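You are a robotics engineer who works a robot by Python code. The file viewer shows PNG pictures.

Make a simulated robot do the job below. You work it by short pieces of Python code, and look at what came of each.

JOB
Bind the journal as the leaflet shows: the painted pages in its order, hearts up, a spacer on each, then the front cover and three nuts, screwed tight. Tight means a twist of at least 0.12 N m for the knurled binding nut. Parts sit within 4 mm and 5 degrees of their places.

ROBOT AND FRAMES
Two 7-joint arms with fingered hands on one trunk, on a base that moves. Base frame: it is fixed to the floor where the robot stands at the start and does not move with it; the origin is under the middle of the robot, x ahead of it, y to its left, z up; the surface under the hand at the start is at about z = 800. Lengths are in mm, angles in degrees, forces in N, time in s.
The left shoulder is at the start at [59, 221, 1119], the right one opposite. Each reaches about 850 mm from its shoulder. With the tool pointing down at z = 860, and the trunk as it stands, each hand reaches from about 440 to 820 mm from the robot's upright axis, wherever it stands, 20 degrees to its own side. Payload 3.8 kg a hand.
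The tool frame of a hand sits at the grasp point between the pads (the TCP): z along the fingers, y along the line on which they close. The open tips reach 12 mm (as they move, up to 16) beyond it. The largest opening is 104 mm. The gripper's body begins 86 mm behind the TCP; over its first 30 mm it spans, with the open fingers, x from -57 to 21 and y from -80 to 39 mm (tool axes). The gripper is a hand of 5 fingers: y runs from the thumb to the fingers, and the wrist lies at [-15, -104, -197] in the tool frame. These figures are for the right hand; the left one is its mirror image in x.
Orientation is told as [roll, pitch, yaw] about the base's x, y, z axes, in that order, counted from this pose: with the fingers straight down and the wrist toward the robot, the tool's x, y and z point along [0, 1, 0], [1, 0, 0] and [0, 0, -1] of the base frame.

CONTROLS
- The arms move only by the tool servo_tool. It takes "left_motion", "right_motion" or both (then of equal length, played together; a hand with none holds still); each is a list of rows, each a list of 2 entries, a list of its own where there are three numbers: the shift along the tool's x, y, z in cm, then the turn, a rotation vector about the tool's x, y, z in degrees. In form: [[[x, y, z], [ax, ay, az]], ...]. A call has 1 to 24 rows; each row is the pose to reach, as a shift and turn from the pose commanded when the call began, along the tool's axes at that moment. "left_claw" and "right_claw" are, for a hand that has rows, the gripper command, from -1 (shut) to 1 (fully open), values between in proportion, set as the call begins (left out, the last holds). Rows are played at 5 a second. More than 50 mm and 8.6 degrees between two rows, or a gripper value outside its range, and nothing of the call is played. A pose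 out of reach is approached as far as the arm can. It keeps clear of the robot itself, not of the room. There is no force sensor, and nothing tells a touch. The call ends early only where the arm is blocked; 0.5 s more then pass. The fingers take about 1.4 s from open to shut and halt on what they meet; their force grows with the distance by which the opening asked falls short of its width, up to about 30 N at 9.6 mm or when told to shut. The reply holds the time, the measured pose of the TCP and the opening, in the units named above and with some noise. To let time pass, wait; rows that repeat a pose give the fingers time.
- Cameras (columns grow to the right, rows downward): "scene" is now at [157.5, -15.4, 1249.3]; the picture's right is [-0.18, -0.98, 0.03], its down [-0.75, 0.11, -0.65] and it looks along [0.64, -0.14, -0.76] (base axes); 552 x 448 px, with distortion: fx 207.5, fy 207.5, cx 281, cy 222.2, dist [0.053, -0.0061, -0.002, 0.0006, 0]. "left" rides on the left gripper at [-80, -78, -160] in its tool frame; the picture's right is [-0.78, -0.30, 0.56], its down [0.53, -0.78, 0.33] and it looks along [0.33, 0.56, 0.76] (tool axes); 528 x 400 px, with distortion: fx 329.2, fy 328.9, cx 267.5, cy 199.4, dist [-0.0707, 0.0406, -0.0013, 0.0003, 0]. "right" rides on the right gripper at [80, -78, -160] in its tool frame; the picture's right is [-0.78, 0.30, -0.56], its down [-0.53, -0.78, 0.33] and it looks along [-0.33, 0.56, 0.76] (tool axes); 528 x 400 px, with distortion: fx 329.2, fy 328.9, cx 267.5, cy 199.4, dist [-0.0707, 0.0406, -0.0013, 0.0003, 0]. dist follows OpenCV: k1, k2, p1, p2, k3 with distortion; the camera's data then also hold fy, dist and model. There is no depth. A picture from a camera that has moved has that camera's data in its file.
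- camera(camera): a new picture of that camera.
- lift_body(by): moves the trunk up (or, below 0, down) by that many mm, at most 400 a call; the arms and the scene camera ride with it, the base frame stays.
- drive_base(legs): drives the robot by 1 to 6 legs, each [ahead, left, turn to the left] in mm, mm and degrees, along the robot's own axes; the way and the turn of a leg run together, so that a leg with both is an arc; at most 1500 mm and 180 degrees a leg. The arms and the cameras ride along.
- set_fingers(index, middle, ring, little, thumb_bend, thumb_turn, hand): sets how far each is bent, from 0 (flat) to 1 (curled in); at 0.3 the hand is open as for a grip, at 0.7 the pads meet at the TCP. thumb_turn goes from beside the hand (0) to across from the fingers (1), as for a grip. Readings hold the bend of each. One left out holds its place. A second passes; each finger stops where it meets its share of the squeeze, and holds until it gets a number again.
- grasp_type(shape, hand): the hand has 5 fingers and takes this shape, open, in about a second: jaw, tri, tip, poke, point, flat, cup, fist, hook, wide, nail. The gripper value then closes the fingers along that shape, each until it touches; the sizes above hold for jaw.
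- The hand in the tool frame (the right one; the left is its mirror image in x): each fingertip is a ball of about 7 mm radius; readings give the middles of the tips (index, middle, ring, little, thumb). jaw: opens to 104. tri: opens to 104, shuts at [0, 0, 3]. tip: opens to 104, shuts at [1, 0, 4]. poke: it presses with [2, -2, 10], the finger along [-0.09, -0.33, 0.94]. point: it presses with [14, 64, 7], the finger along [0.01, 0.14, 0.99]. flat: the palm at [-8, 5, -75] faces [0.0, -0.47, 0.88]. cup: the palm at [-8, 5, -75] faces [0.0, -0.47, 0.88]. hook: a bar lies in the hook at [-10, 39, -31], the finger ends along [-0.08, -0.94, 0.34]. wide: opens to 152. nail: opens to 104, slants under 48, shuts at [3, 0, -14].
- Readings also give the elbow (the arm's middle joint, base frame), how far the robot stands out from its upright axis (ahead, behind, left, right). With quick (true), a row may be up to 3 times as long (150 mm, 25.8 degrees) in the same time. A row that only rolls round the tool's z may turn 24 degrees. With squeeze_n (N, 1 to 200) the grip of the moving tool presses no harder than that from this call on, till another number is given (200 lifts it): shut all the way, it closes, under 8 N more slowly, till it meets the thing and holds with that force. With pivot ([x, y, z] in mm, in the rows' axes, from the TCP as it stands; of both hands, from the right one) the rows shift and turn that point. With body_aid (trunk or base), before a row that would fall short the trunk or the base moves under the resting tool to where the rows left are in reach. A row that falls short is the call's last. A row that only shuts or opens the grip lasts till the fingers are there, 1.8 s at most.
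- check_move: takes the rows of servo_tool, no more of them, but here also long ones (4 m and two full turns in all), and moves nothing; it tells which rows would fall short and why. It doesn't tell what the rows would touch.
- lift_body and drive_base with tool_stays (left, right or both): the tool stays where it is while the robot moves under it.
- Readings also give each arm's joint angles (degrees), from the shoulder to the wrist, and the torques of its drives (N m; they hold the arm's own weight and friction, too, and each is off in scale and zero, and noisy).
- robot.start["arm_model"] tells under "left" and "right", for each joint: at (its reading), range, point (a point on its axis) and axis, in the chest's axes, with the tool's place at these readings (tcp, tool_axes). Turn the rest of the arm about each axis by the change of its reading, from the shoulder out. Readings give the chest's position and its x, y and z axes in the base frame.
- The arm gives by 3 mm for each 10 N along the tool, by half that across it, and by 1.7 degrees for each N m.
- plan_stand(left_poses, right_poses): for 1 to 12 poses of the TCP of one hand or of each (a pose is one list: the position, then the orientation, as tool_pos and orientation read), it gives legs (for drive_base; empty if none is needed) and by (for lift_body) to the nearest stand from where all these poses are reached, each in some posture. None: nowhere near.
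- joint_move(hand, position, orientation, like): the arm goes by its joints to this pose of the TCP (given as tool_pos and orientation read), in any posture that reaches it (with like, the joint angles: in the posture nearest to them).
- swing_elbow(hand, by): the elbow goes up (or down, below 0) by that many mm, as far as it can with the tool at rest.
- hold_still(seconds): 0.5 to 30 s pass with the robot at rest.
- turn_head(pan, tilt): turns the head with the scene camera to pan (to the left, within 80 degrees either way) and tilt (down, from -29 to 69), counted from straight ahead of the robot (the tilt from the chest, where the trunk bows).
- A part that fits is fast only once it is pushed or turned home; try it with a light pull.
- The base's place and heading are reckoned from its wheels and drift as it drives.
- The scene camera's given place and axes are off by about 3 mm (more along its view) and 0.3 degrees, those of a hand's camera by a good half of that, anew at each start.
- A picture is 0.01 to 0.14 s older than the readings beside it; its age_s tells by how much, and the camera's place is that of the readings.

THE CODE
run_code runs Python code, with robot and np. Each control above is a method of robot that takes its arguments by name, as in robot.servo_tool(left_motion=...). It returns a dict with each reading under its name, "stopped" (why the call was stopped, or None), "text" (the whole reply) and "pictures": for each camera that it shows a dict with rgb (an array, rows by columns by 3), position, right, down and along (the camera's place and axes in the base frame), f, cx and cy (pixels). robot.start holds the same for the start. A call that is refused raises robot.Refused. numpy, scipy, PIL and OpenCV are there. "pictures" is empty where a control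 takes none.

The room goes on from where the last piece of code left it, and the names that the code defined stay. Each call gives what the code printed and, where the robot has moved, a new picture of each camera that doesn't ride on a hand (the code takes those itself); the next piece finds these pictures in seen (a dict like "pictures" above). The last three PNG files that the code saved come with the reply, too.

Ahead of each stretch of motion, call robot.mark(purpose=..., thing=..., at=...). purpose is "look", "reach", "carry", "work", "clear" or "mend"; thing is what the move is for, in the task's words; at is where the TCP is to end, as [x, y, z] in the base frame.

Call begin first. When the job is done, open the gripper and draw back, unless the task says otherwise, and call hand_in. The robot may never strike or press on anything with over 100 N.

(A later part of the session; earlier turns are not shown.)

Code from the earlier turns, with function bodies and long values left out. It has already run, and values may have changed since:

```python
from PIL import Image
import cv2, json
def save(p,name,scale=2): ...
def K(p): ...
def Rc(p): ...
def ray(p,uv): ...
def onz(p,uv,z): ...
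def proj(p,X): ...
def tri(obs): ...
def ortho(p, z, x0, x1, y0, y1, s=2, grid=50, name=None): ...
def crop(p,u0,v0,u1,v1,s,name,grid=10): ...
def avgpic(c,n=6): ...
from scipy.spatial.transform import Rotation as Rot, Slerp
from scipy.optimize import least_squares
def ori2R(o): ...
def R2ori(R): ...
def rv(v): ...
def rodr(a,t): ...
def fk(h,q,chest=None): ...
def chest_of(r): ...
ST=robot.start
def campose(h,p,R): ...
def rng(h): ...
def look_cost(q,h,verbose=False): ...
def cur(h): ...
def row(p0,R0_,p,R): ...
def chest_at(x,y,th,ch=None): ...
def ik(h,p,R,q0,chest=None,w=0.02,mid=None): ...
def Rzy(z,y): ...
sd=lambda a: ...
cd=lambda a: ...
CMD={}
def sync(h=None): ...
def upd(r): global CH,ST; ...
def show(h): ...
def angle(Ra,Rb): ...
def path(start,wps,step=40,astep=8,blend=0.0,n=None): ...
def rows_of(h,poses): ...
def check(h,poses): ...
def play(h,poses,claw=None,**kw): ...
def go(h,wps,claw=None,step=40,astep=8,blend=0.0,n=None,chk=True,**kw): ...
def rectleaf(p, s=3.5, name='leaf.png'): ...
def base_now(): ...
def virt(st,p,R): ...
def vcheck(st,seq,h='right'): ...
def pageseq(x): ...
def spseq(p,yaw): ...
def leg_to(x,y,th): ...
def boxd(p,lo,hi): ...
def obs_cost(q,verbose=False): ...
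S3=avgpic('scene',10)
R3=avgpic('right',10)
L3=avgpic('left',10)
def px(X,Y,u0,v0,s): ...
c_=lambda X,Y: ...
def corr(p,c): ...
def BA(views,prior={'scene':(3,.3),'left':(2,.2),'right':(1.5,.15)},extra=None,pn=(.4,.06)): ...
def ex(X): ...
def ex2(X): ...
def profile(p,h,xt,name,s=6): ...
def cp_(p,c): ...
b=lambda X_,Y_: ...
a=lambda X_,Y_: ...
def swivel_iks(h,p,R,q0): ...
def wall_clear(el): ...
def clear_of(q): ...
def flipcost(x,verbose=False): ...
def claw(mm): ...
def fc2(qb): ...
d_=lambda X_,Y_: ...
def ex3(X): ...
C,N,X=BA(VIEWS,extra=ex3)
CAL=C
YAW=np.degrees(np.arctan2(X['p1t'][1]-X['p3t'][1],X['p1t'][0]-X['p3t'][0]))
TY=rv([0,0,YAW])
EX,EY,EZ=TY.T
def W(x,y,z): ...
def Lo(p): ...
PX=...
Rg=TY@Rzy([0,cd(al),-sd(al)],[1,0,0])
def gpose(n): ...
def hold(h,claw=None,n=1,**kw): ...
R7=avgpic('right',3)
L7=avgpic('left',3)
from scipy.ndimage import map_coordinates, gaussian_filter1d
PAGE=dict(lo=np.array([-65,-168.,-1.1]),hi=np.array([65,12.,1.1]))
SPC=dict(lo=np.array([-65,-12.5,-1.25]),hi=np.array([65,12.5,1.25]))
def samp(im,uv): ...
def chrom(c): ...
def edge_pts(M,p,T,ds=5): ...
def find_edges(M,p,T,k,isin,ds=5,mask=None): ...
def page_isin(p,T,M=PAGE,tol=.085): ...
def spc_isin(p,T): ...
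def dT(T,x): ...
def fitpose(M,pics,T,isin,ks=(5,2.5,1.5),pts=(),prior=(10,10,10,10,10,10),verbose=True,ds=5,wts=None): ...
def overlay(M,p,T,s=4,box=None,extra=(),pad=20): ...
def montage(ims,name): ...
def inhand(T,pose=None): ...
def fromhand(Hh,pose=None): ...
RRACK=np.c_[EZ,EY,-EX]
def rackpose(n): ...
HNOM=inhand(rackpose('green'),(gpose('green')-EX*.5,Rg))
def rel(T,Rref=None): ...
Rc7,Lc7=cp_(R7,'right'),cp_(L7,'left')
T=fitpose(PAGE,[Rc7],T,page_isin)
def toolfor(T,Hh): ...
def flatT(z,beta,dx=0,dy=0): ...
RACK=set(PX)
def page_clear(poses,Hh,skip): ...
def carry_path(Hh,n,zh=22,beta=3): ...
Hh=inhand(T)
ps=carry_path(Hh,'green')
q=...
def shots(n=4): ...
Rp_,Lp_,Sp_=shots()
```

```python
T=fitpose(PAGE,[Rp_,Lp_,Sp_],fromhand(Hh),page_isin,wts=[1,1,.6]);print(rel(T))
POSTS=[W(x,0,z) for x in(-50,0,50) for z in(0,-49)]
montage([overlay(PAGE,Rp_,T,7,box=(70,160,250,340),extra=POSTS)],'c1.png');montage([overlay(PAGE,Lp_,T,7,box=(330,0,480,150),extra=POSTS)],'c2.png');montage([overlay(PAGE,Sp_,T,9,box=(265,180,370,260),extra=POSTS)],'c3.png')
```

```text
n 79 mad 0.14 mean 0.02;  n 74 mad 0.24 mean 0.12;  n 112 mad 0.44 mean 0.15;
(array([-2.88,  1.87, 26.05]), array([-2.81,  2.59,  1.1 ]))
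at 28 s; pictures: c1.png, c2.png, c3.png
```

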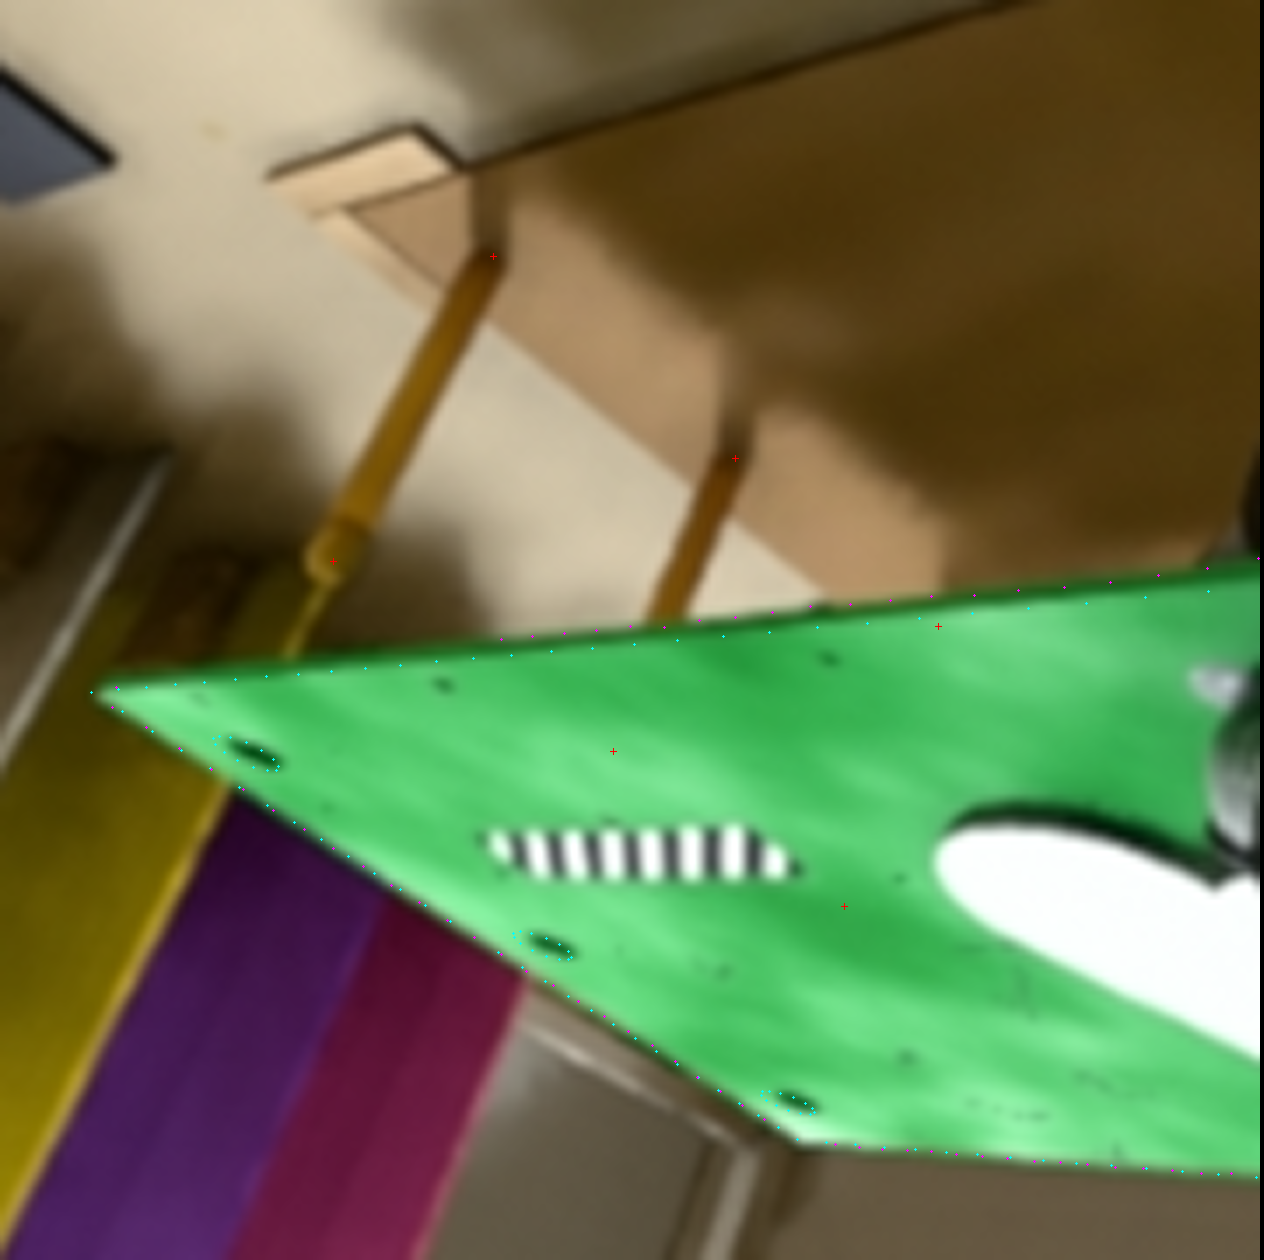

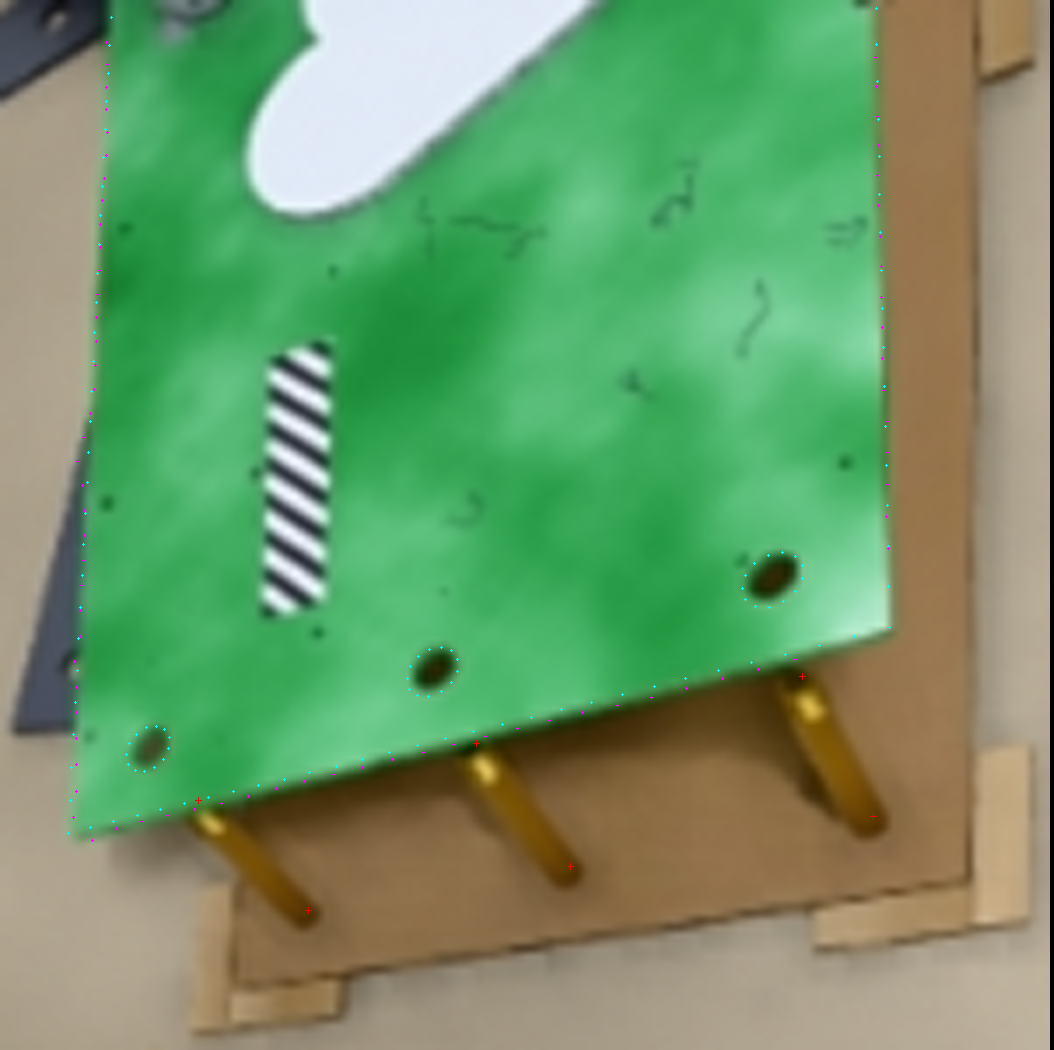

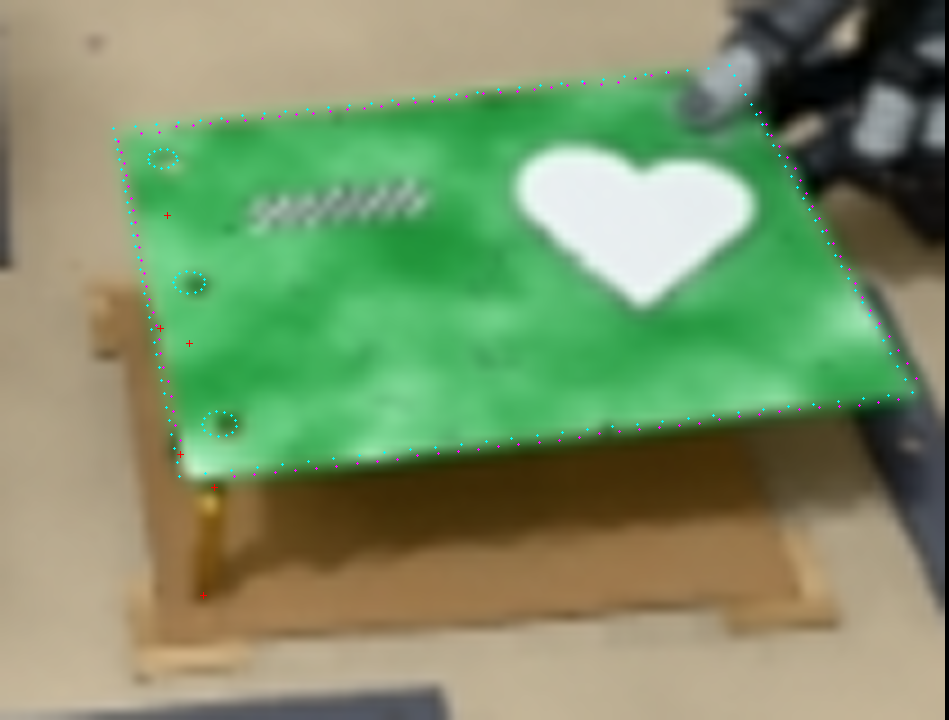

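```python
REF={'left':corr(L3,CAL['left']+N[0]),'scene':corr(S3,CAL['scene']+N[2])}
LM={'left':[((360,142),816),((472,129),816),((449,131),816),((376,141),816),((274,90),816),((261,131),817),((290.5,148.5),813),((487,232),828),((486,348),828),((145,86),1010),((131,8),1088),((335,176),942),((371,173),942),((412,170),942),((461,166),942),((304,179),942)],
'scene':[((281,252),816),((355,247),816),((342,208),816),((308,171),816),((230,261),828),((177,266),828),((150,74),1088),((318,76),1088),((144,291),813),((485,260),813),((110,227),812),((75,285),812),((418,255),818),((439,254),818),((195,97),1010),((112,251),812),((365,170),818)]}
def grad(im):
    g=cv2.GaussianBlur(np.log(im.astype(np.float32).mean(2)+15),(0,0),.8);return g-cv2.GaussianBlur(g,(0,0),3)
def register(p,cam,verbose=False,ref=None,lm=None,h=7,sr=4):
    ref=ref or REF[cam];A=grad(ref['rgb']);Bi=grad(p['rgb']);Xs=[];U=[]
    for (u,v),z in (lm or LM[cam]):
        u=int(round(u));v=int(round(v))
        if min(u,v)<h+sr or v+h+sr>=A.shape[0] or u+h+sr>=A.shape[1]: continue
        tp=A[v-h:v+h+1,u-h:u+h+1];m=cv2.matchTemplate(Bi[v-h-sr:v+h+sr+1,u-h-sr:u+h+sr+1],tp,cv2.TM_CCOEFF_NORMED)
        j,i=np.unravel_index(m.argmax(),m.shape)
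        if m.max()<.85 or i in(0,2*sr) or j in(0,2*sr): continue
        Wm=np.array([[1,0,u-h+i-sr],[0,1,v-h+j-sr]],np.float32)
        try: cc,Wm=cv2.findTransformECC(tp,Bi,Wm,cv2.MOTION_TRANSLATION,(3,20,1e-4),None,1)
        except Exception: continue
        if cc<.9: continue
        Xs.append(onz(ref,(u,v),z));U.append(Wm[:,2]+h)
    Xs=np.array(Xs);U=np.array(U)
    def f(x): return np.r_[((proj(corr(ref,x),Xs)-U)/.15).ravel(),x[:3]/.7,x[3:]/.2]
    s=least_squares(f,np.zeros(6),loss='cauchy');q=corr(ref,s.x);q['rgb']=p['rgb'];q.pop('_e',None)
    if verbose: print(cam,len(U),s.x,'res',np.median(np.abs(s.fun[:-6]))*.15)
    return q
def shots(n=4,v=False): return cp_(avgpic('right',n),'right'),register(avgpic('left',n),'left',v),register(avgpic('scene',n),'scene',v)
Rp_,Lp_,Sp_=shots(v=True)
for w in ([1,1,.6],[1,1,0.001],[0.001,1,1],[1,.001,1]):
    T_=fitpose(PAGE,[Rp_,Lp_,Sp_],T,page_isin,wts=w);print(w,rel(T_))
T=fitpose(PAGE,[Rp_,Lp_,Sp_],T,page_isin,wts=[1,1,.6])
montage([overlay(PAGE,Lp_,T,7,box=(330,0,480,150),extra=POSTS)],'c2.png')
print(proj(Rp_,POSTS)-np.array([70,160])+.5)
crop(Rp_,90,170,200,260,12,'c1.png')
```

```text
left 14 [-0.75  0.03  0.11  0.01  0.05 -0.17] res 0.054677094667951565
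scene 12 [-0.05 -0.2  -0.73  0.09  0.01  0.01] res 0.038702460031217356
  n 88 mad 0.13 mean 0.01;  n 74 mad 0.22 mean 0.13;  n 113 mad 0.21 mean 0.11;
[1, 1, 0.6] (array([-3.08,  0.97, 26.31]), array([-2.68,  2.56,  1.19]))
  n 88 mad 0.1 mean 0.02;  n 75 mad 0.23 mean 0.14;  n 113 mad 0.23 mean 0.11;
[1, 1, 0.001] (array([-2.97,  1.06, 26.33]), array([-2.67,  2.55,  1.15]))
  n 36 mad 0.87 mean -0.65;  n 74 mad 0.11 mean -0.03;  n 113 mad 0.09 mean 0.01;
[0.001, 1, 1] (array([-2.55,  0.09, 24.7 ]), array([-3.11,  2.92,  1.16]))
  n 94 mad 0.25 mean 0.09;  n 70 mad 0.35 mean -0.12;  n 113 mad 0.16 mean 0.13;
[1, 0.001, 1] (array([-4.03,  0.55, 26.42]), array([-2.64,  2.54,  1.61]))
  n 88 mad 0.13 mean 0.01;  n 74 mad 0.22 mean 0.13;  n 113 mad 0.21 mean 0.11;
[[120.52 129.39]
 [134.    89.38]
 [ 87.55 107.29]
 [104.98  65.36]
 [ 47.58  80.19]
 [ 70.4   36.52]]
at 28 s; pictures: c2.png, c1.png
```

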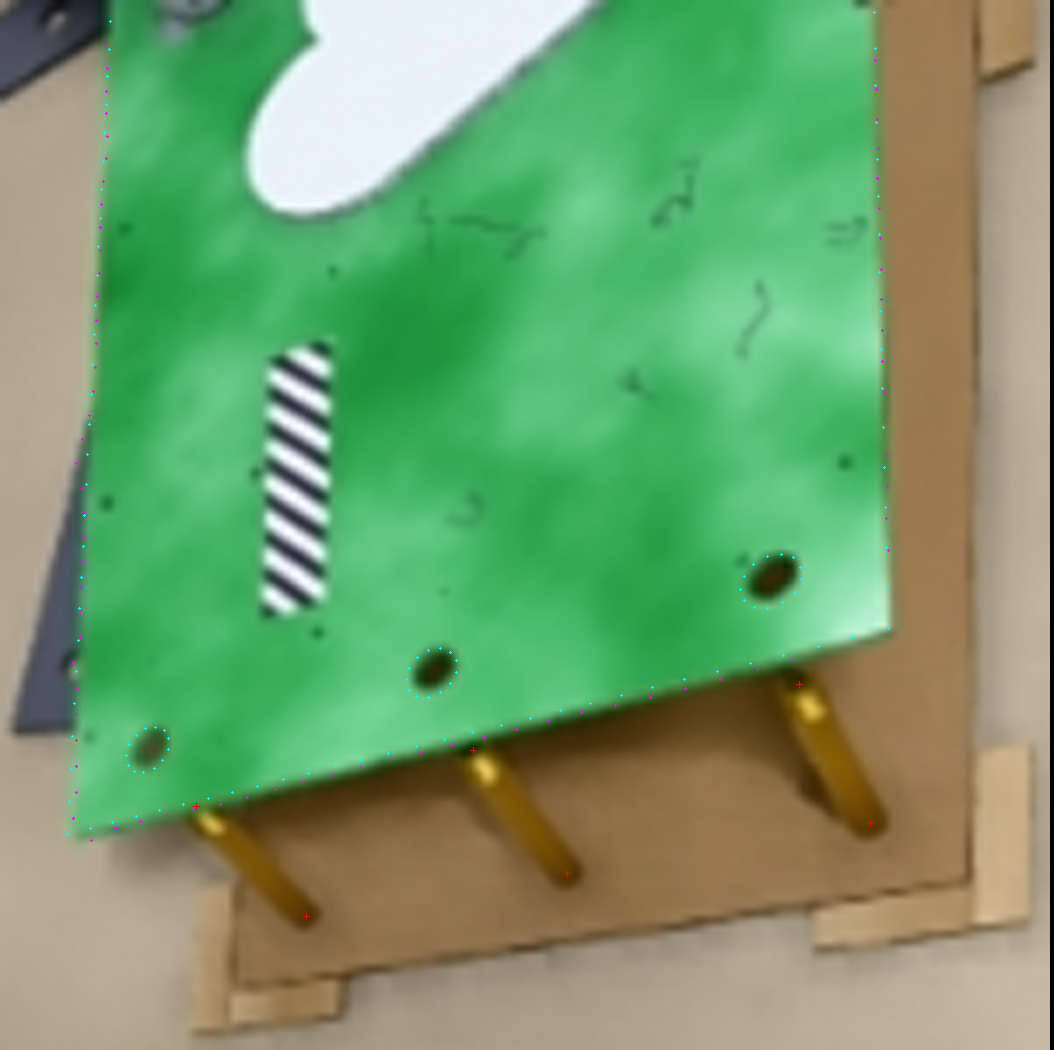

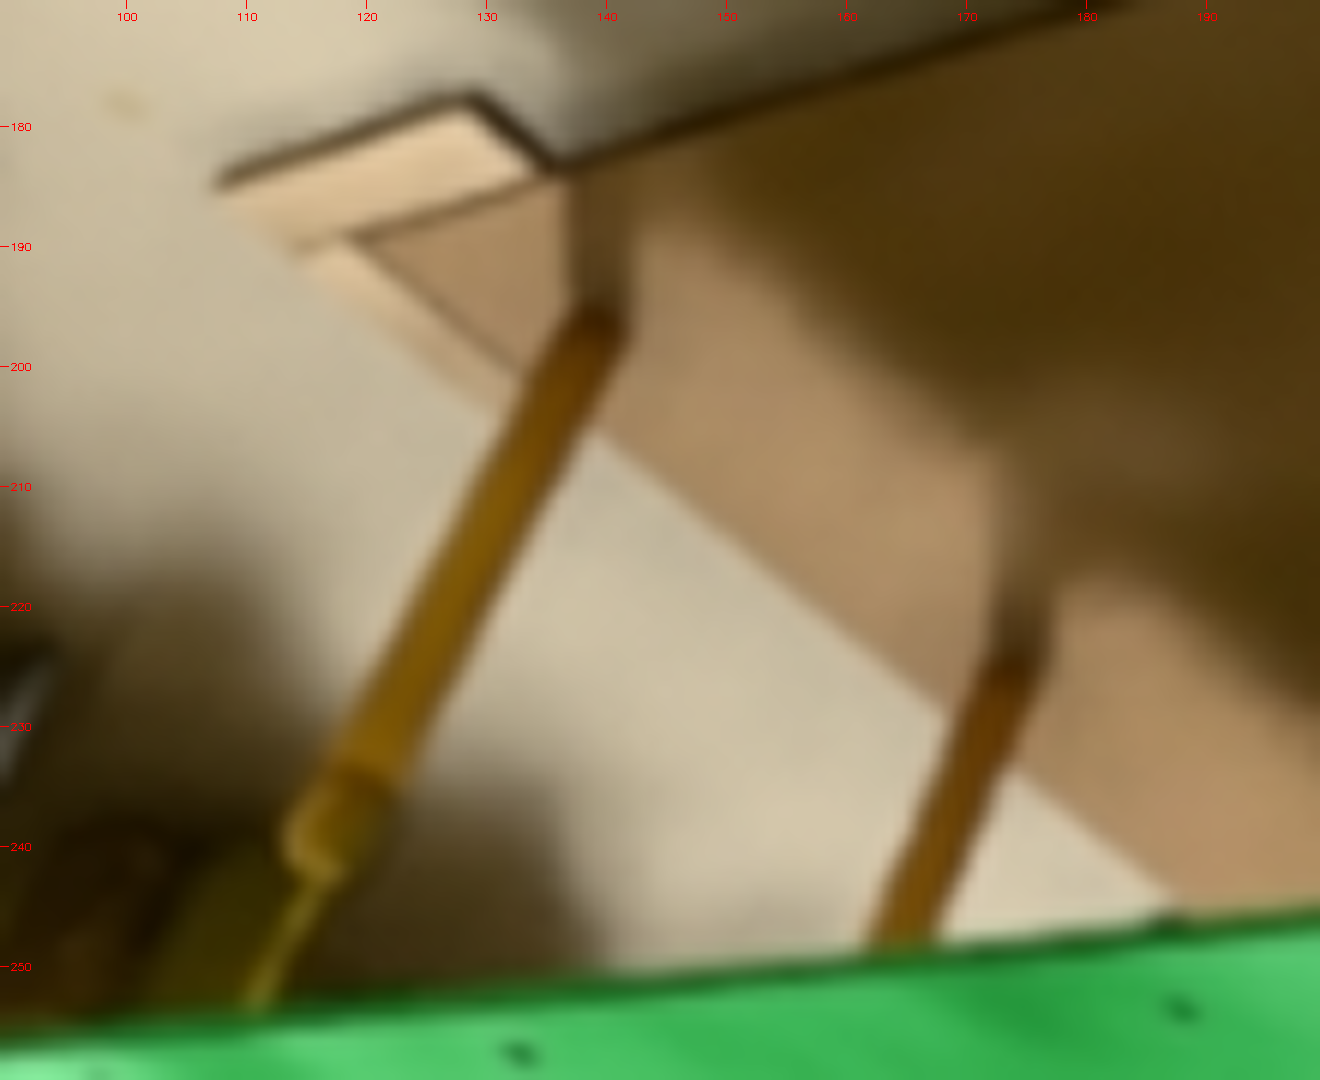

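```python
WT=[.4,1,.8]
def measure_page(T0,isin=page_isin,ks=(5,2.5,1.5),n=4,show_=True):
    global Rp_,Lp_,Sp_
    Rp_,Lp_,Sp_=shots(n);T=fitpose(PAGE,[Rp_,Lp_,Sp_],T0,isin,ks=ks,wts=WT);print('page',rel(T))
    if show_: montage([overlay(PAGE,Lp_,T,6,box=(335,30,480,150),extra=POSTS),overlay(PAGE,Rp_,T,5,box=(70,200,210,340),extra=POSTS)],'c1.png')
    return T
T=fitpose(PAGE,[Rp_,Lp_,Sp_],T,page_isin,wts=WT);print(rel(T))
Hc=inhand(T,CMD['right'])
go('right',[toolfor(flatT(5,3),Hc)],step=10,astep=2)
print('cmd',Lo(CMD['right'][0]),'meas',Lo(ST['right_tool_pos']))
T=measure_page(fromhand(Hc,CMD['right']))
```

```text
n 83 mad 0.29 mean 0.05;  n 74 mad 0.19 mean 0.07;  n 113 mad 0.17 mean 0.09;
(array([-3.01,  0.85, 26.12]), array([-2.78,  2.73,  1.16]))
right t 28.3 pos [499.4, -209.7, 878.6] ori [-15.1, 83.1, -86.1] open 0.2 q [67.5, 48.6, -52.1, 59.5, 110.8, -102.2, 79.9] elbow [221.8, -376.4, 1020.6]
cmd [  45.68 -154.24   10.81] meas [  44.18 -154.     13.09]
  n 91 mad 0.26 mean 0.05;  n 82 mad 0.18 mean 0.1;  n 113 mad 0.12 mean 0.09;
page (array([-0.5 , -0.49,  3.4 ]), array([-3.13, -0.26,  0.21]))
at 28 s; pictures: scene, c1.png
```

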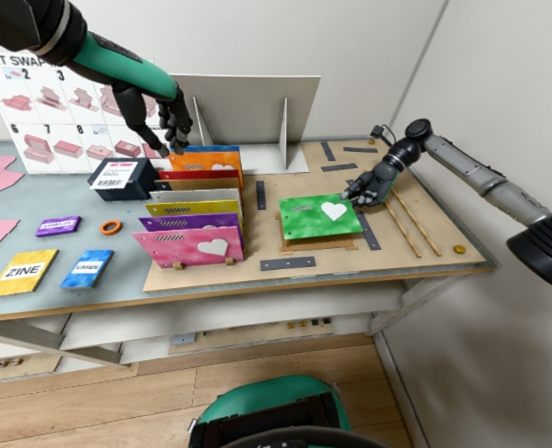

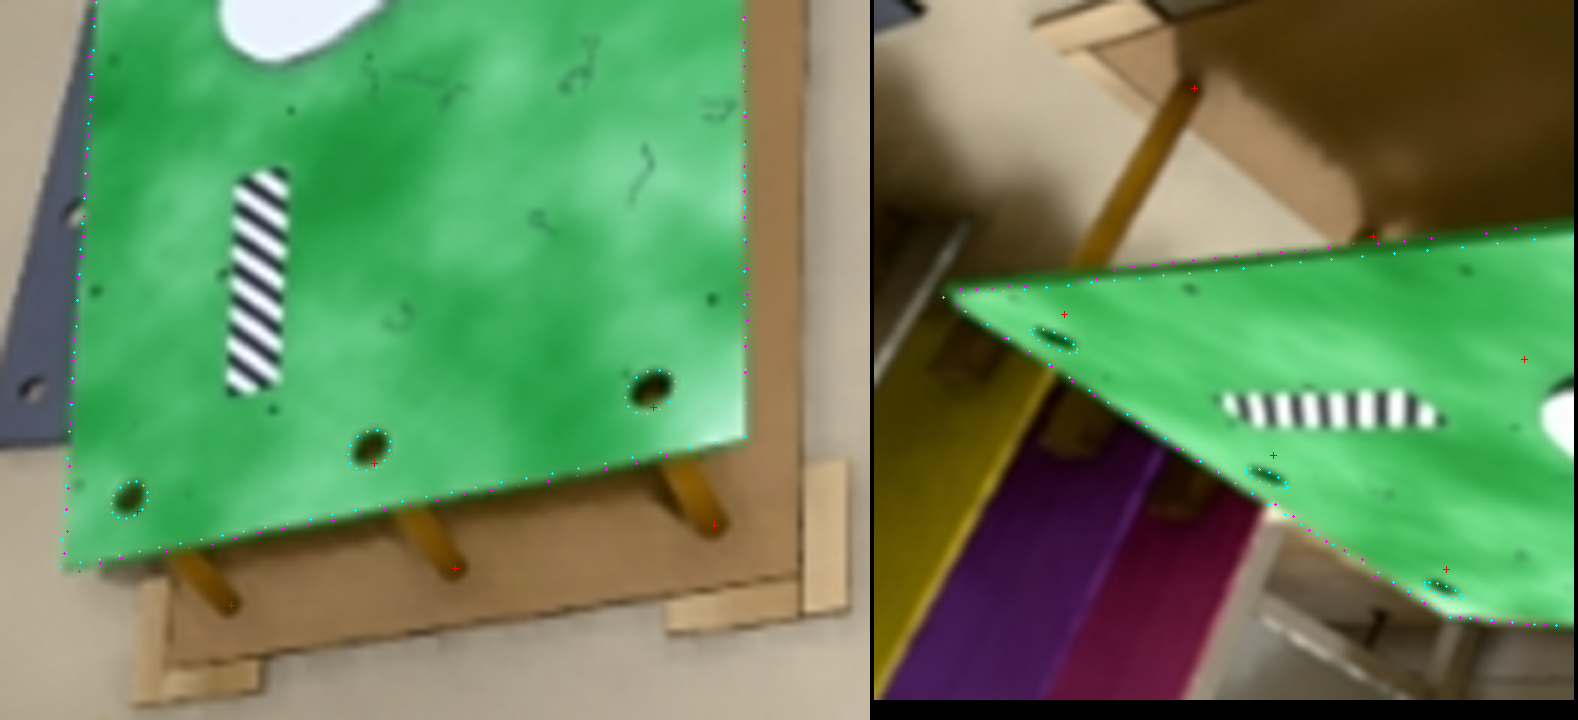

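```python
Hc=inhand(T,CMD['right'])
ps=[toolfor(flatT(z,3),Hc) for z in (2.5,0,-3,-6,-10)]
play('right',ps);show('right')
T=measure_page(fromhand(Hc,CMD['right']))
```

```text
right t 29.8 pos [501.0, -209.2, 862.9] ori [-15.2, 82.9, -86.8] open 0.2 q [66.4, 47.9, -52.2, 58.1, 110.1, -101.0, 78.7] elbow [219.1, -374.4, 1015.5]
  n 90 mad 0.21 mean 0.04;  n 85 mad 0.29 mean 0.19;  n 110 mad 0.18 mean 0.02;
page (array([  1.14,   0.05, -10.63]), array([-2.91, -0.29, -0.06]))
at 30 s; pictures: scene, c1.png
```

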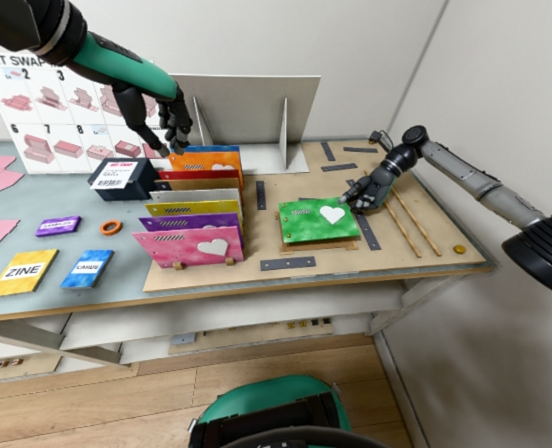

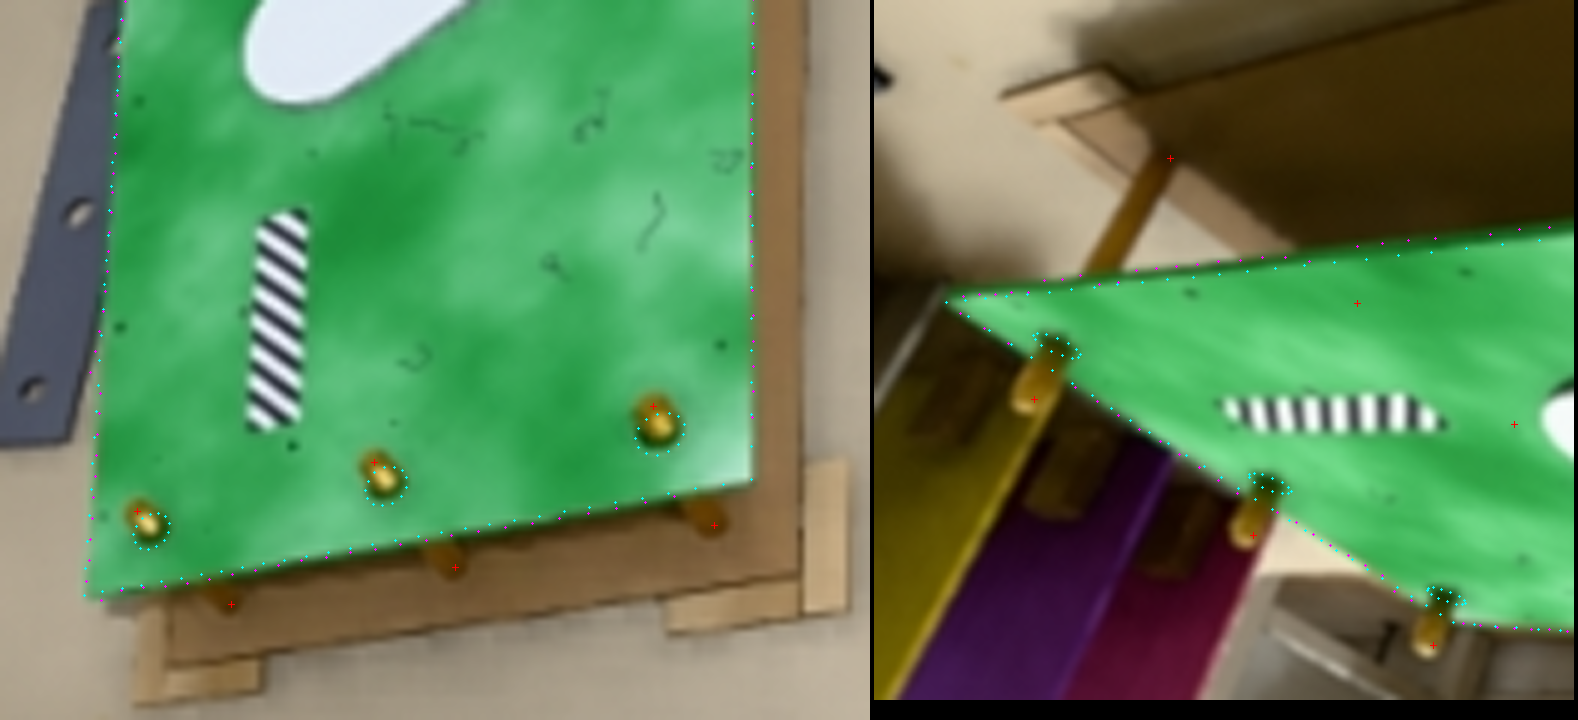

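```python
HB=np.array([[9,5,3,7],[-9,5,3,7],[9,16,-10,8],[-9,16,-10,8],[9,26,-31,9],[-9,27,-31,9],[9,31,-75,11],[-45,28,-75,11],[-30,15,-35,9],[-15,-104,-197,55]])
def hand_low(pose): return (Lo(pose[0]+HB[:,:3]@pose[1].T)[:,2]-HB[:,3]).min()
ps=[toolfor(flatT(z,b_,dx=-.8),Hc) for z,b_ in ((-19,5),(-28,7),(-37,9),(-42,10.3),(-45,11))]
print(hand_low(ps[-1]),check('right',ps));play('right',ps);show('right')
T=measure_page(fromhand(Hc,CMD['right']))
SP0={'A':((370.5,-40.4),85.4),'B':((619.5,-8),-4.2),'C':((558.5,-180.5),77),'D':((441,-272),-4),'E':((582,-319),8),'F':((719,-303),-89),'G':((829,-299),-3),'H':((818,-433),77)}
ZS=813.2+1.25;SP={}
for n,(xy,a_) in SP0.items():
    T0=(np.array([*xy,ZS]),rv([0,0,a_]))
    SP[n]=fitpose(SPC,[REF['scene'],REF['left'],corr(R3,CAL['right']+N[1])] if n in 'ABC' else [REF['scene'],REF['left']],T0,spc_isin,ks=(4,2.5,1.5),prior=(10,10,.2,.01,.01,10));print(n,SP[n][0],np.degrees(Rot.from_matrix(SP[n][1]).as_rotvec()))
im=None
ims=[overlay(SPC,REF['scene'],SP[n],5,pad=6) for n in 'DEFGH'];montage(ims,'c2.png')
```

```text
-44.338593191576024 every row is in reach
right t 31.0 pos [500.2, -207.2, 849.6] ori [-19.9, 75.3, -91.6] open 0.2 q [67.4, 48.5, -54.5, 62.4, 104.9, -99.7, 83.5] elbow [218.3, -377.0, 1019.0]
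  n 93 mad 0.45 mean 0.34;  n 90 mad 0.34 mean 0.22;  n 111 mad 0.2 mean 0.13;
page (array([  0.34,   0.63, -46.81]), array([-11.19,  -0.5 ,  -0.24]))
  n 61 mad 0.22 mean -0.22;  n 59 mad 0.27 mean -0.14;  n 15 mad 0.41 mean -0.39;
A [371.32 -41.01 812.95] [-0.    0.   85.41]
  n 53 mad 0.1 mean -0.09;  n 52 mad 0.09 mean -0.13;  n 62 mad 0.3 mean -0.28;
B [618.11  -7.76 814.61] [-0.   -0.   -4.32]
  n 57 mad 0.13 mean -0.1;  n 62 mad 0.32 mean -0.3;  n 42 mad 0.36 mean -0.33;
C [ 557.82 -179.55  814.58] [-0.   -0.   77.01]
  n 58 mad 0.22 mean -0.21;  n 3 mad 0.53 mean -0.29;
D [ 436.4  -270.02  814.47] [-0.   -0.   -4.07]
  n 54 mad 0.16 mean -0.17;  n 27 mad 0.38 mean -0.29;
E [ 579.96 -317.06  814.42] [-0.   -0.    8.44]
  n 51 mad 0.16 mean -0.12;  n 60 mad 0.24 mean -0.23;
F [ 717.18 -300.53  814.57] [  0.    -0.   -87.89]
  n 52 mad 0.08 mean -0.11;  n 56 mad 0.19 mean -0.23;
G [ 825.27 -294.98  814.37] [-0.    0.   -4.24]
  n 45 mad 0.23 mean -0.06;  n 40 mad 0.15 mean -0.16;
H [ 814.39 -424.01  814.54] [-0.   -0.   76.57]
at 31 s; pictures: scene, c1.png, c2.png
```

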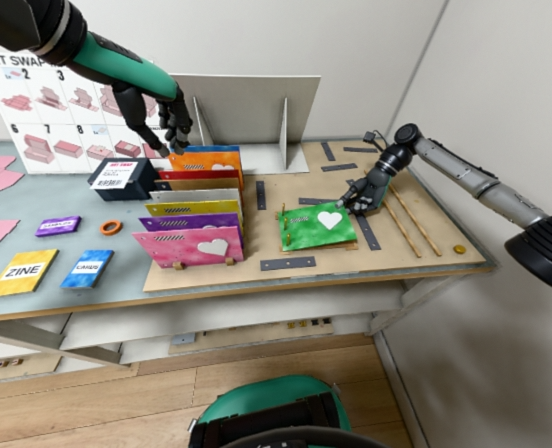

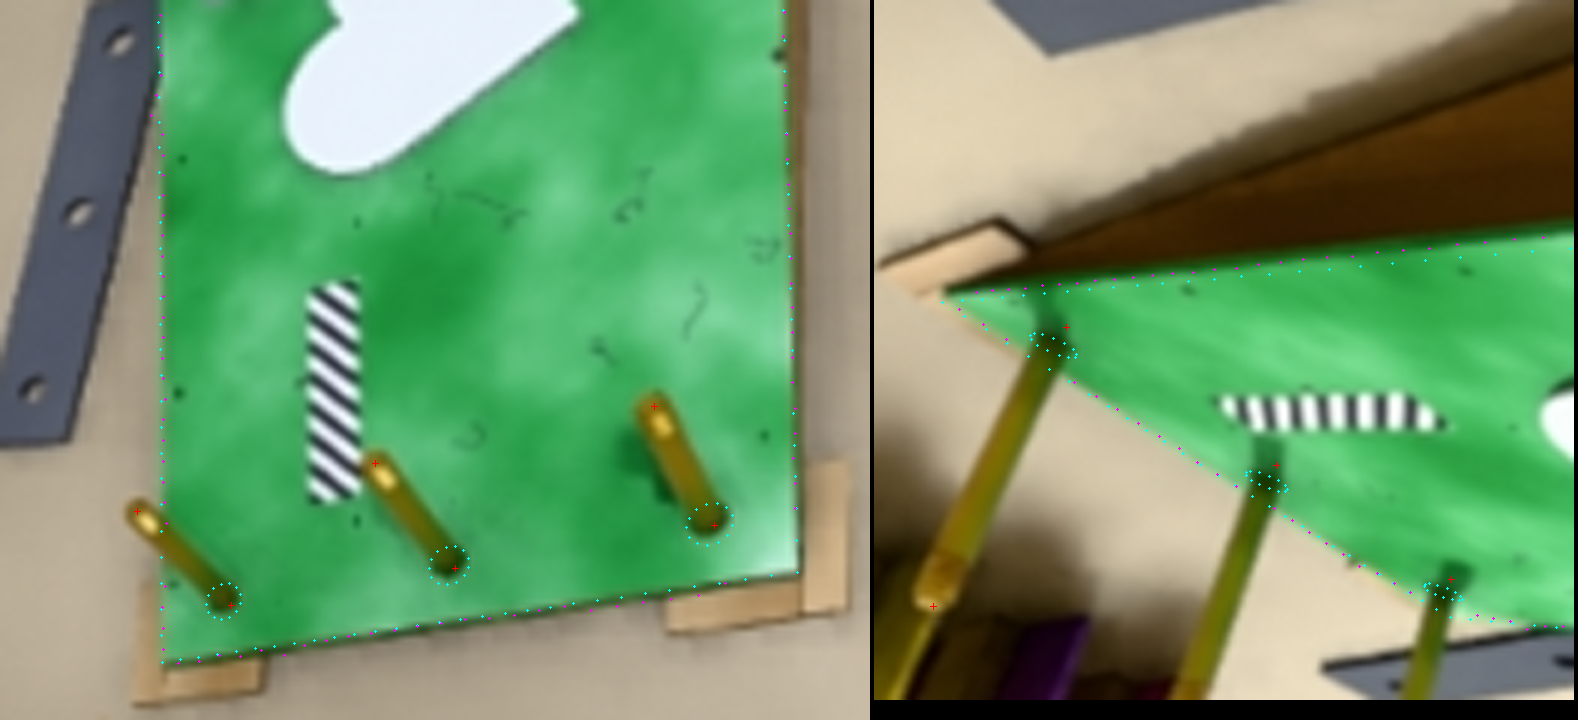

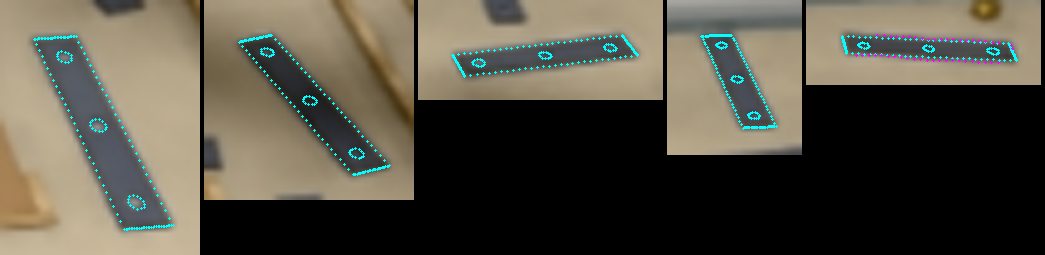

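```python
def wall_clear(el): return el[1]-(-550-0.075*(el[0]-300))-71
def sim(poses,h='right',q=None,chest=None,verbose=0):
    q=np.array(ST[h+'_joint angles'] if q is None else q,float);lo,hi=rng(h).T;Q=[];E=[];err=0
    for p,R in poses:
        for it in range(12):
            pp,RR,pts,ax=fk(h,q,chest)
            e=np.r_[p-pp,Rot.from_matrix(R@RR.T).as_rotvec()*200]
            J=np.vstack([np.cross(ax,pp-pts).T,ax.T*200])
            m=np.minimum(q-lo,hi-q);w=np.clip(m/15,.03,1)
            Jw=J*w;dq=w*(Jw.T@np.linalg.solve(Jw@Jw.T+25*np.eye(6),e));dq*=min(1,.15/(np.abs(dq).max()+1e-9))
            q=np.clip(q+np.degrees(dq),lo,hi)
        pp,RR,pts,ax=fk(h,q,chest);err=max(err,np.linalg.norm(p-pp));Q.append(q.copy());E.append(pts[3])
        if verbose: print(Lo(p).round(),q.round(),pts[3].round(),round(wall_clear(pts[3])))
    Q=np.array(Q);print('sim: wall',round(min(wall_clear(e) for e in E)),'err',round(err,1),'min|j6|',np.abs(Q[:,5]).min().round(),'margin',np.minimum(Q-lo,hi-Q).min(0).round(),'end',Q[-1].round(),E[-1].round())
    return Q[-1]
def sp_yaw(n,near):
    a_=np.degrees(np.arctan2(SP[n][1][1,0],SP[n][1][0,0]))+90
    return a_+180*round((near-a_)/180)
def release_path(target,up=60):
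    p0,R_=CMD['right'];d=R_[:,2].copy();d[2]=0;d/=np.linalg.norm(d)
    a1=[(p0+EZ*2-d*k,R_) for k in(9,19,29,39)]
    sl=Slerp([0,1],Rot.from_matrix([R_,target[1]]))
    m=p0-d*50+EZ*35;m[:2]=.75*m[:2]+.25*target[0][:2]
    return a1+path(a1[-1],[(m,sl(.2).as_matrix()),target],step=45,astep=8,blend=.8)
tg=(np.r_[SP['D'][0][:2],880],ori2R([0,0,sp_yaw('D',90)]))
ps=release_path(tg);print(len(ps),check('right',ps),min(hand_low(p) for p in ps));sim(ps+[(tg[0]-EZ*80,tg[1])],verbose=1);
```

```text
25 every row is in reach -42.338593191576024
[  48. -160.  -15.] [  69.   47.  -55.   59.  104. -101.   82.] [ 224. -373. 1021.] 100
[  52. -169.  -15.] [  70.   47.  -55.   56.  104. -102.   80.] [ 228. -370. 1023.] 103
[  56. -178.  -15.] [  71.   46.  -55.   52.  103. -103.   78.] [ 232. -367. 1025.] 107
[  60. -187.  -15.] [  72.   45.  -56.   49.  103. -104.   75.] [ 237. -364. 1028.] 111
[  57. -191.   -7.] [  73.   45.  -56.   50.  102. -105.   68.] [ 237. -365. 1031.] 109
[  53. -195.    1.] [  74.   46.  -56.   51.  101. -105.   61.] [ 236. -368. 1035.] 106
[  49. -198.    9.] [  74.   47.  -55.   52.  100. -105.   54.] [ 234. -371. 1038.] 104
[  46. -202.   16.] [  74.   47.  -55.   54.  100. -105.   48.] [ 232. -373. 1040.] 101
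[  42. -203.   18.] [  74.   48.  -55.   56.   99. -104.   41.] [ 230. -376. 1041.] 98
[  39. -204.   18.] [  74.   49.  -54.   58.   99. -103.   34.] [ 227. -379. 1040.] 95
[  35. -205.   18.] [  73.   50.  -53.   60.   98. -102.   28.] [ 224. -382. 1040.] 92
[  32. -206.   17.] [  72.   51.  -53.   63.   98. -101.   21.] [ 219. -385. 1039.] 88
[  28. -207.   17.] [  71.   52.  -52.   65.   98. -100.   15.] [ 215. -389. 1038.] 84
[  25. -208.   17.] [ 70.  53. -51.  68.  98. -99.   9.] [ 209. -393. 1038.] 79
[  21. -209.   17.] [ 69.  54. -50.  71.  99. -97.   2.] [ 203. -398. 1038.] 74
[  18. -210.   16.] [ 68.  56. -50.  74.  99. -96.  -4.] [ 197. -402. 1037.] 69
[  14. -211.   16.] [ 67.  57. -49.  77. 100. -95. -11.] [ 190. -407. 1037.] 64
[  11. -212.   16.] [ 66.  58. -48.  79. 101. -93. -17.] [ 183. -411. 1037.] 59
[   7. -213.   16.] [ 64.  60. -47.  82. 102. -92. -24.] [ 175. -416. 1038.] 54
[   3. -214.   16.] [ 62.  62. -45.  85. 103. -90. -31.] [ 167. -421. 1038.] 48
[  -0. -215.   15.] [ 61.  63. -44.  87. 104. -88. -38.] [ 159. -426. 1040.] 43
[  -4. -216.   15.] [ 59.  65. -43.  90. 106. -87. -46.] [ 150. -430. 1041.] 38
[  -7. -217.   15.] [ 57.  67. -42.  92. 107. -85. -53.] [ 141. -435. 1044.] 32
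[ -11. -218.   15.] [ 55.  69. -41.  94. 109. -84. -61.] [ 132. -439. 1047.] 27
[ -14. -219.   14.] [ 52.  71. -39.  96. 111. -82. -69.] [ 123. -443. 1050.] 23
[ -14. -219.  -66.] [ 46.  68. -43.  92. 108. -75. -76.] [ 122. -437. 1028.] 29
sim: wall 23 err 0.0 min|j6| 75.0 margin [96. 68. 91. 47. 53. 10. 90.] end [ 46.  68. -43.  92. 108. -75. -76.] [ 122. -437. 1028.]
at 31 s; pictures: scene
```

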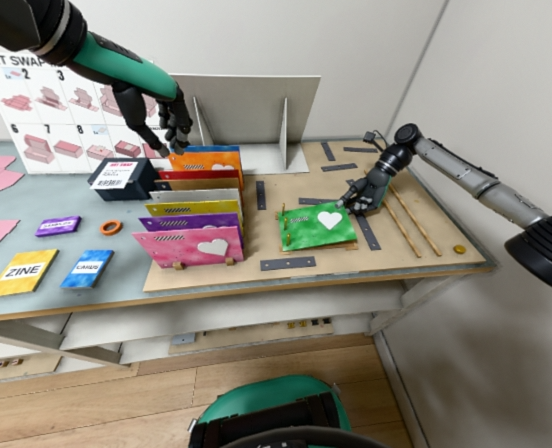

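```python
def twist(p0,y0,wps,astep=8.2,step=45):
    """tool down; wps of (pos,yaw), yaw unwrapped"""
    W_=[(np.array(p0,float),y0)]+[(np.array(p,float),y) for p,y in wps]
    L=[max(np.linalg.norm(W_[i+1][0]-W_[i][0])/step,abs(W_[i+1][1]-W_[i][1])/astep,1e-6) for i in range(len(W_)-1)];Tt=np.r_[0,np.cumsum(L)]
    n=int(np.ceil(Tt[-1]-1e-6));A=np.array([np.r_[w[0],w[1]] for w in W_]);out=[]
    for t in np.linspace(0,Tt[-1],n+1)[1:]:
        w=min(.7,t,Tt[-1]-t);ts=t+np.linspace(-w,w,7);v=[np.interp(ts,Tt,A[:,k]).mean() for k in range(4)];out.append((np.array(v[:3]),ori2R([0,0,v[3]])))
    return out
for n,near in [('D',-90),('C',0),('E',-90)]:
    y_=sp_yaw(n,near);tg=(np.r_[SP[n][0][:2],870],ori2R([0,0,y_]))
    ps=release_path(tg);ps2=ps+[(tg[0]-EZ*70,tg[1]),tg]+twist(tg[0],y_,[(W(0,0,10),YAW+90)])+[(W(0,0,-60),ori2R([0,0,YAW+90]))]
    print(n,len(ps),len(ps2),check('right',ps2));sim(ps);sim(ps2)
```

```text
D 14 39 every row is in reach
sim: wall 50 err 0.0 min|j6| 101.0 margin [72. 68. 51. 32. 60.  1. 28.] end [  98.   58.  -96.  112.   65. -114.  144.] [ 209. -407. 1107.]
sim: wall 43 err 0.0 min|j6| 65.0 margin [72. 66. 51. 13. 60.  1. 28.] end [ 57.  43. -54.  97.  87. -71. -47.] [ 212. -356.  975.]
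C 16 32 every row is in reach
sim: wall 77 err 0.0 min|j6| 76.0 margin [91. 68. 76. 38. 60. 11. 90.] end [ 78.  54. -71. 106.  45. -76.  64.] [ 212. -395. 1053.]
sim: wall 59 err 0.0 min|j6| 56.0 margin [91. 68. 72. 34. 60. 11. 90.] end [ 72.  48. -73.  97.  98. -61. -47.] [ 226. -373. 1024.]
E 14 38 every row is in reach
sim: wall 95 err 0.0 min|j6| 100.0 margin [82. 68. 67. 47. 60. 11. 63.] end [  88.   45.  -80.   78.   47. -103.  109.] [ 254. -361. 1075.]
sim: wall 42 err 0.0 min|j6| 52.0 margin [82. 66. 65. 30. 59. 11. 60.] end [ 79.  49. -82.  97. 102. -56. -48.] [ 231. -377. 1045.]
at 31 s; pictures: scene
```

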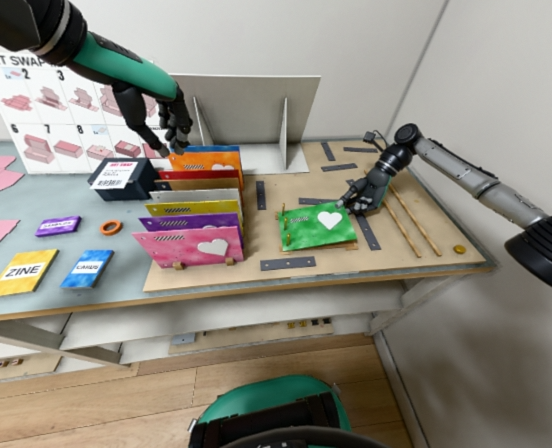

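```python
def blendcmd(h='right',g=.5):
    p,R=cur(h);p0,R0_=CMD[h];CMD[h]=(p0+g*(p-p0),R0_@Rot.from_rotvec(g*Rot.from_matrix(R0_.T@R).as_rotvec()).as_matrix())
def release_page(tg,thing):
    robot.mark(purpose='clear',thing=thing,at=tg[0].tolist())
    ps=release_path(tg);t=check('right',ps)
    if 'every' not in t: print(t);return
    p0,R_=CMD['right'];play('right',[(p0+EZ*1,R_),(p0+EZ*2,R_)]+ps,claw=claw(11));show('right');blendcmd()
tg=(np.r_[SP['C'][0][:2],868],ori2R([0,0,sp_yaw('C',0)]))
release_page(tg,'the green page')
robot.mark(purpose='reach',thing='a spacer',at=np.r_[SP['C'][0][:2],803].tolist())
r=upd(robot.grasp_type(shape='nail',hand='right'));print(ST['right_fingertips'],ST['right_bend'],ST['right_opening'])
Rp_,Lp_,Sp_=shots();save(Rp_,'right.png');save(Lp_,'left.png')
```

```text
right t 35.2 pos [559.0, -179.2, 867.5] ori [-0.3, -0.2, -12.8] open 12.6 q [76.6, 54.3, -70.7, 106.1, 43.9, -76.3, 64.0] elbow [210.9, -394.9, 1051.7]
[[0.6, 58.1, 1.7], [-9.4, -4.2, -46.2], [-24.9, -7.1, -56.0], [-37.2, -7.8, -61.9], [-0.1, -59.5, 1.1]] [0.32, 0.92, 0.95, 0.96, 0.34, 0.97] 91.6
at 38 s; pictures: scene, right.png, left.png
```

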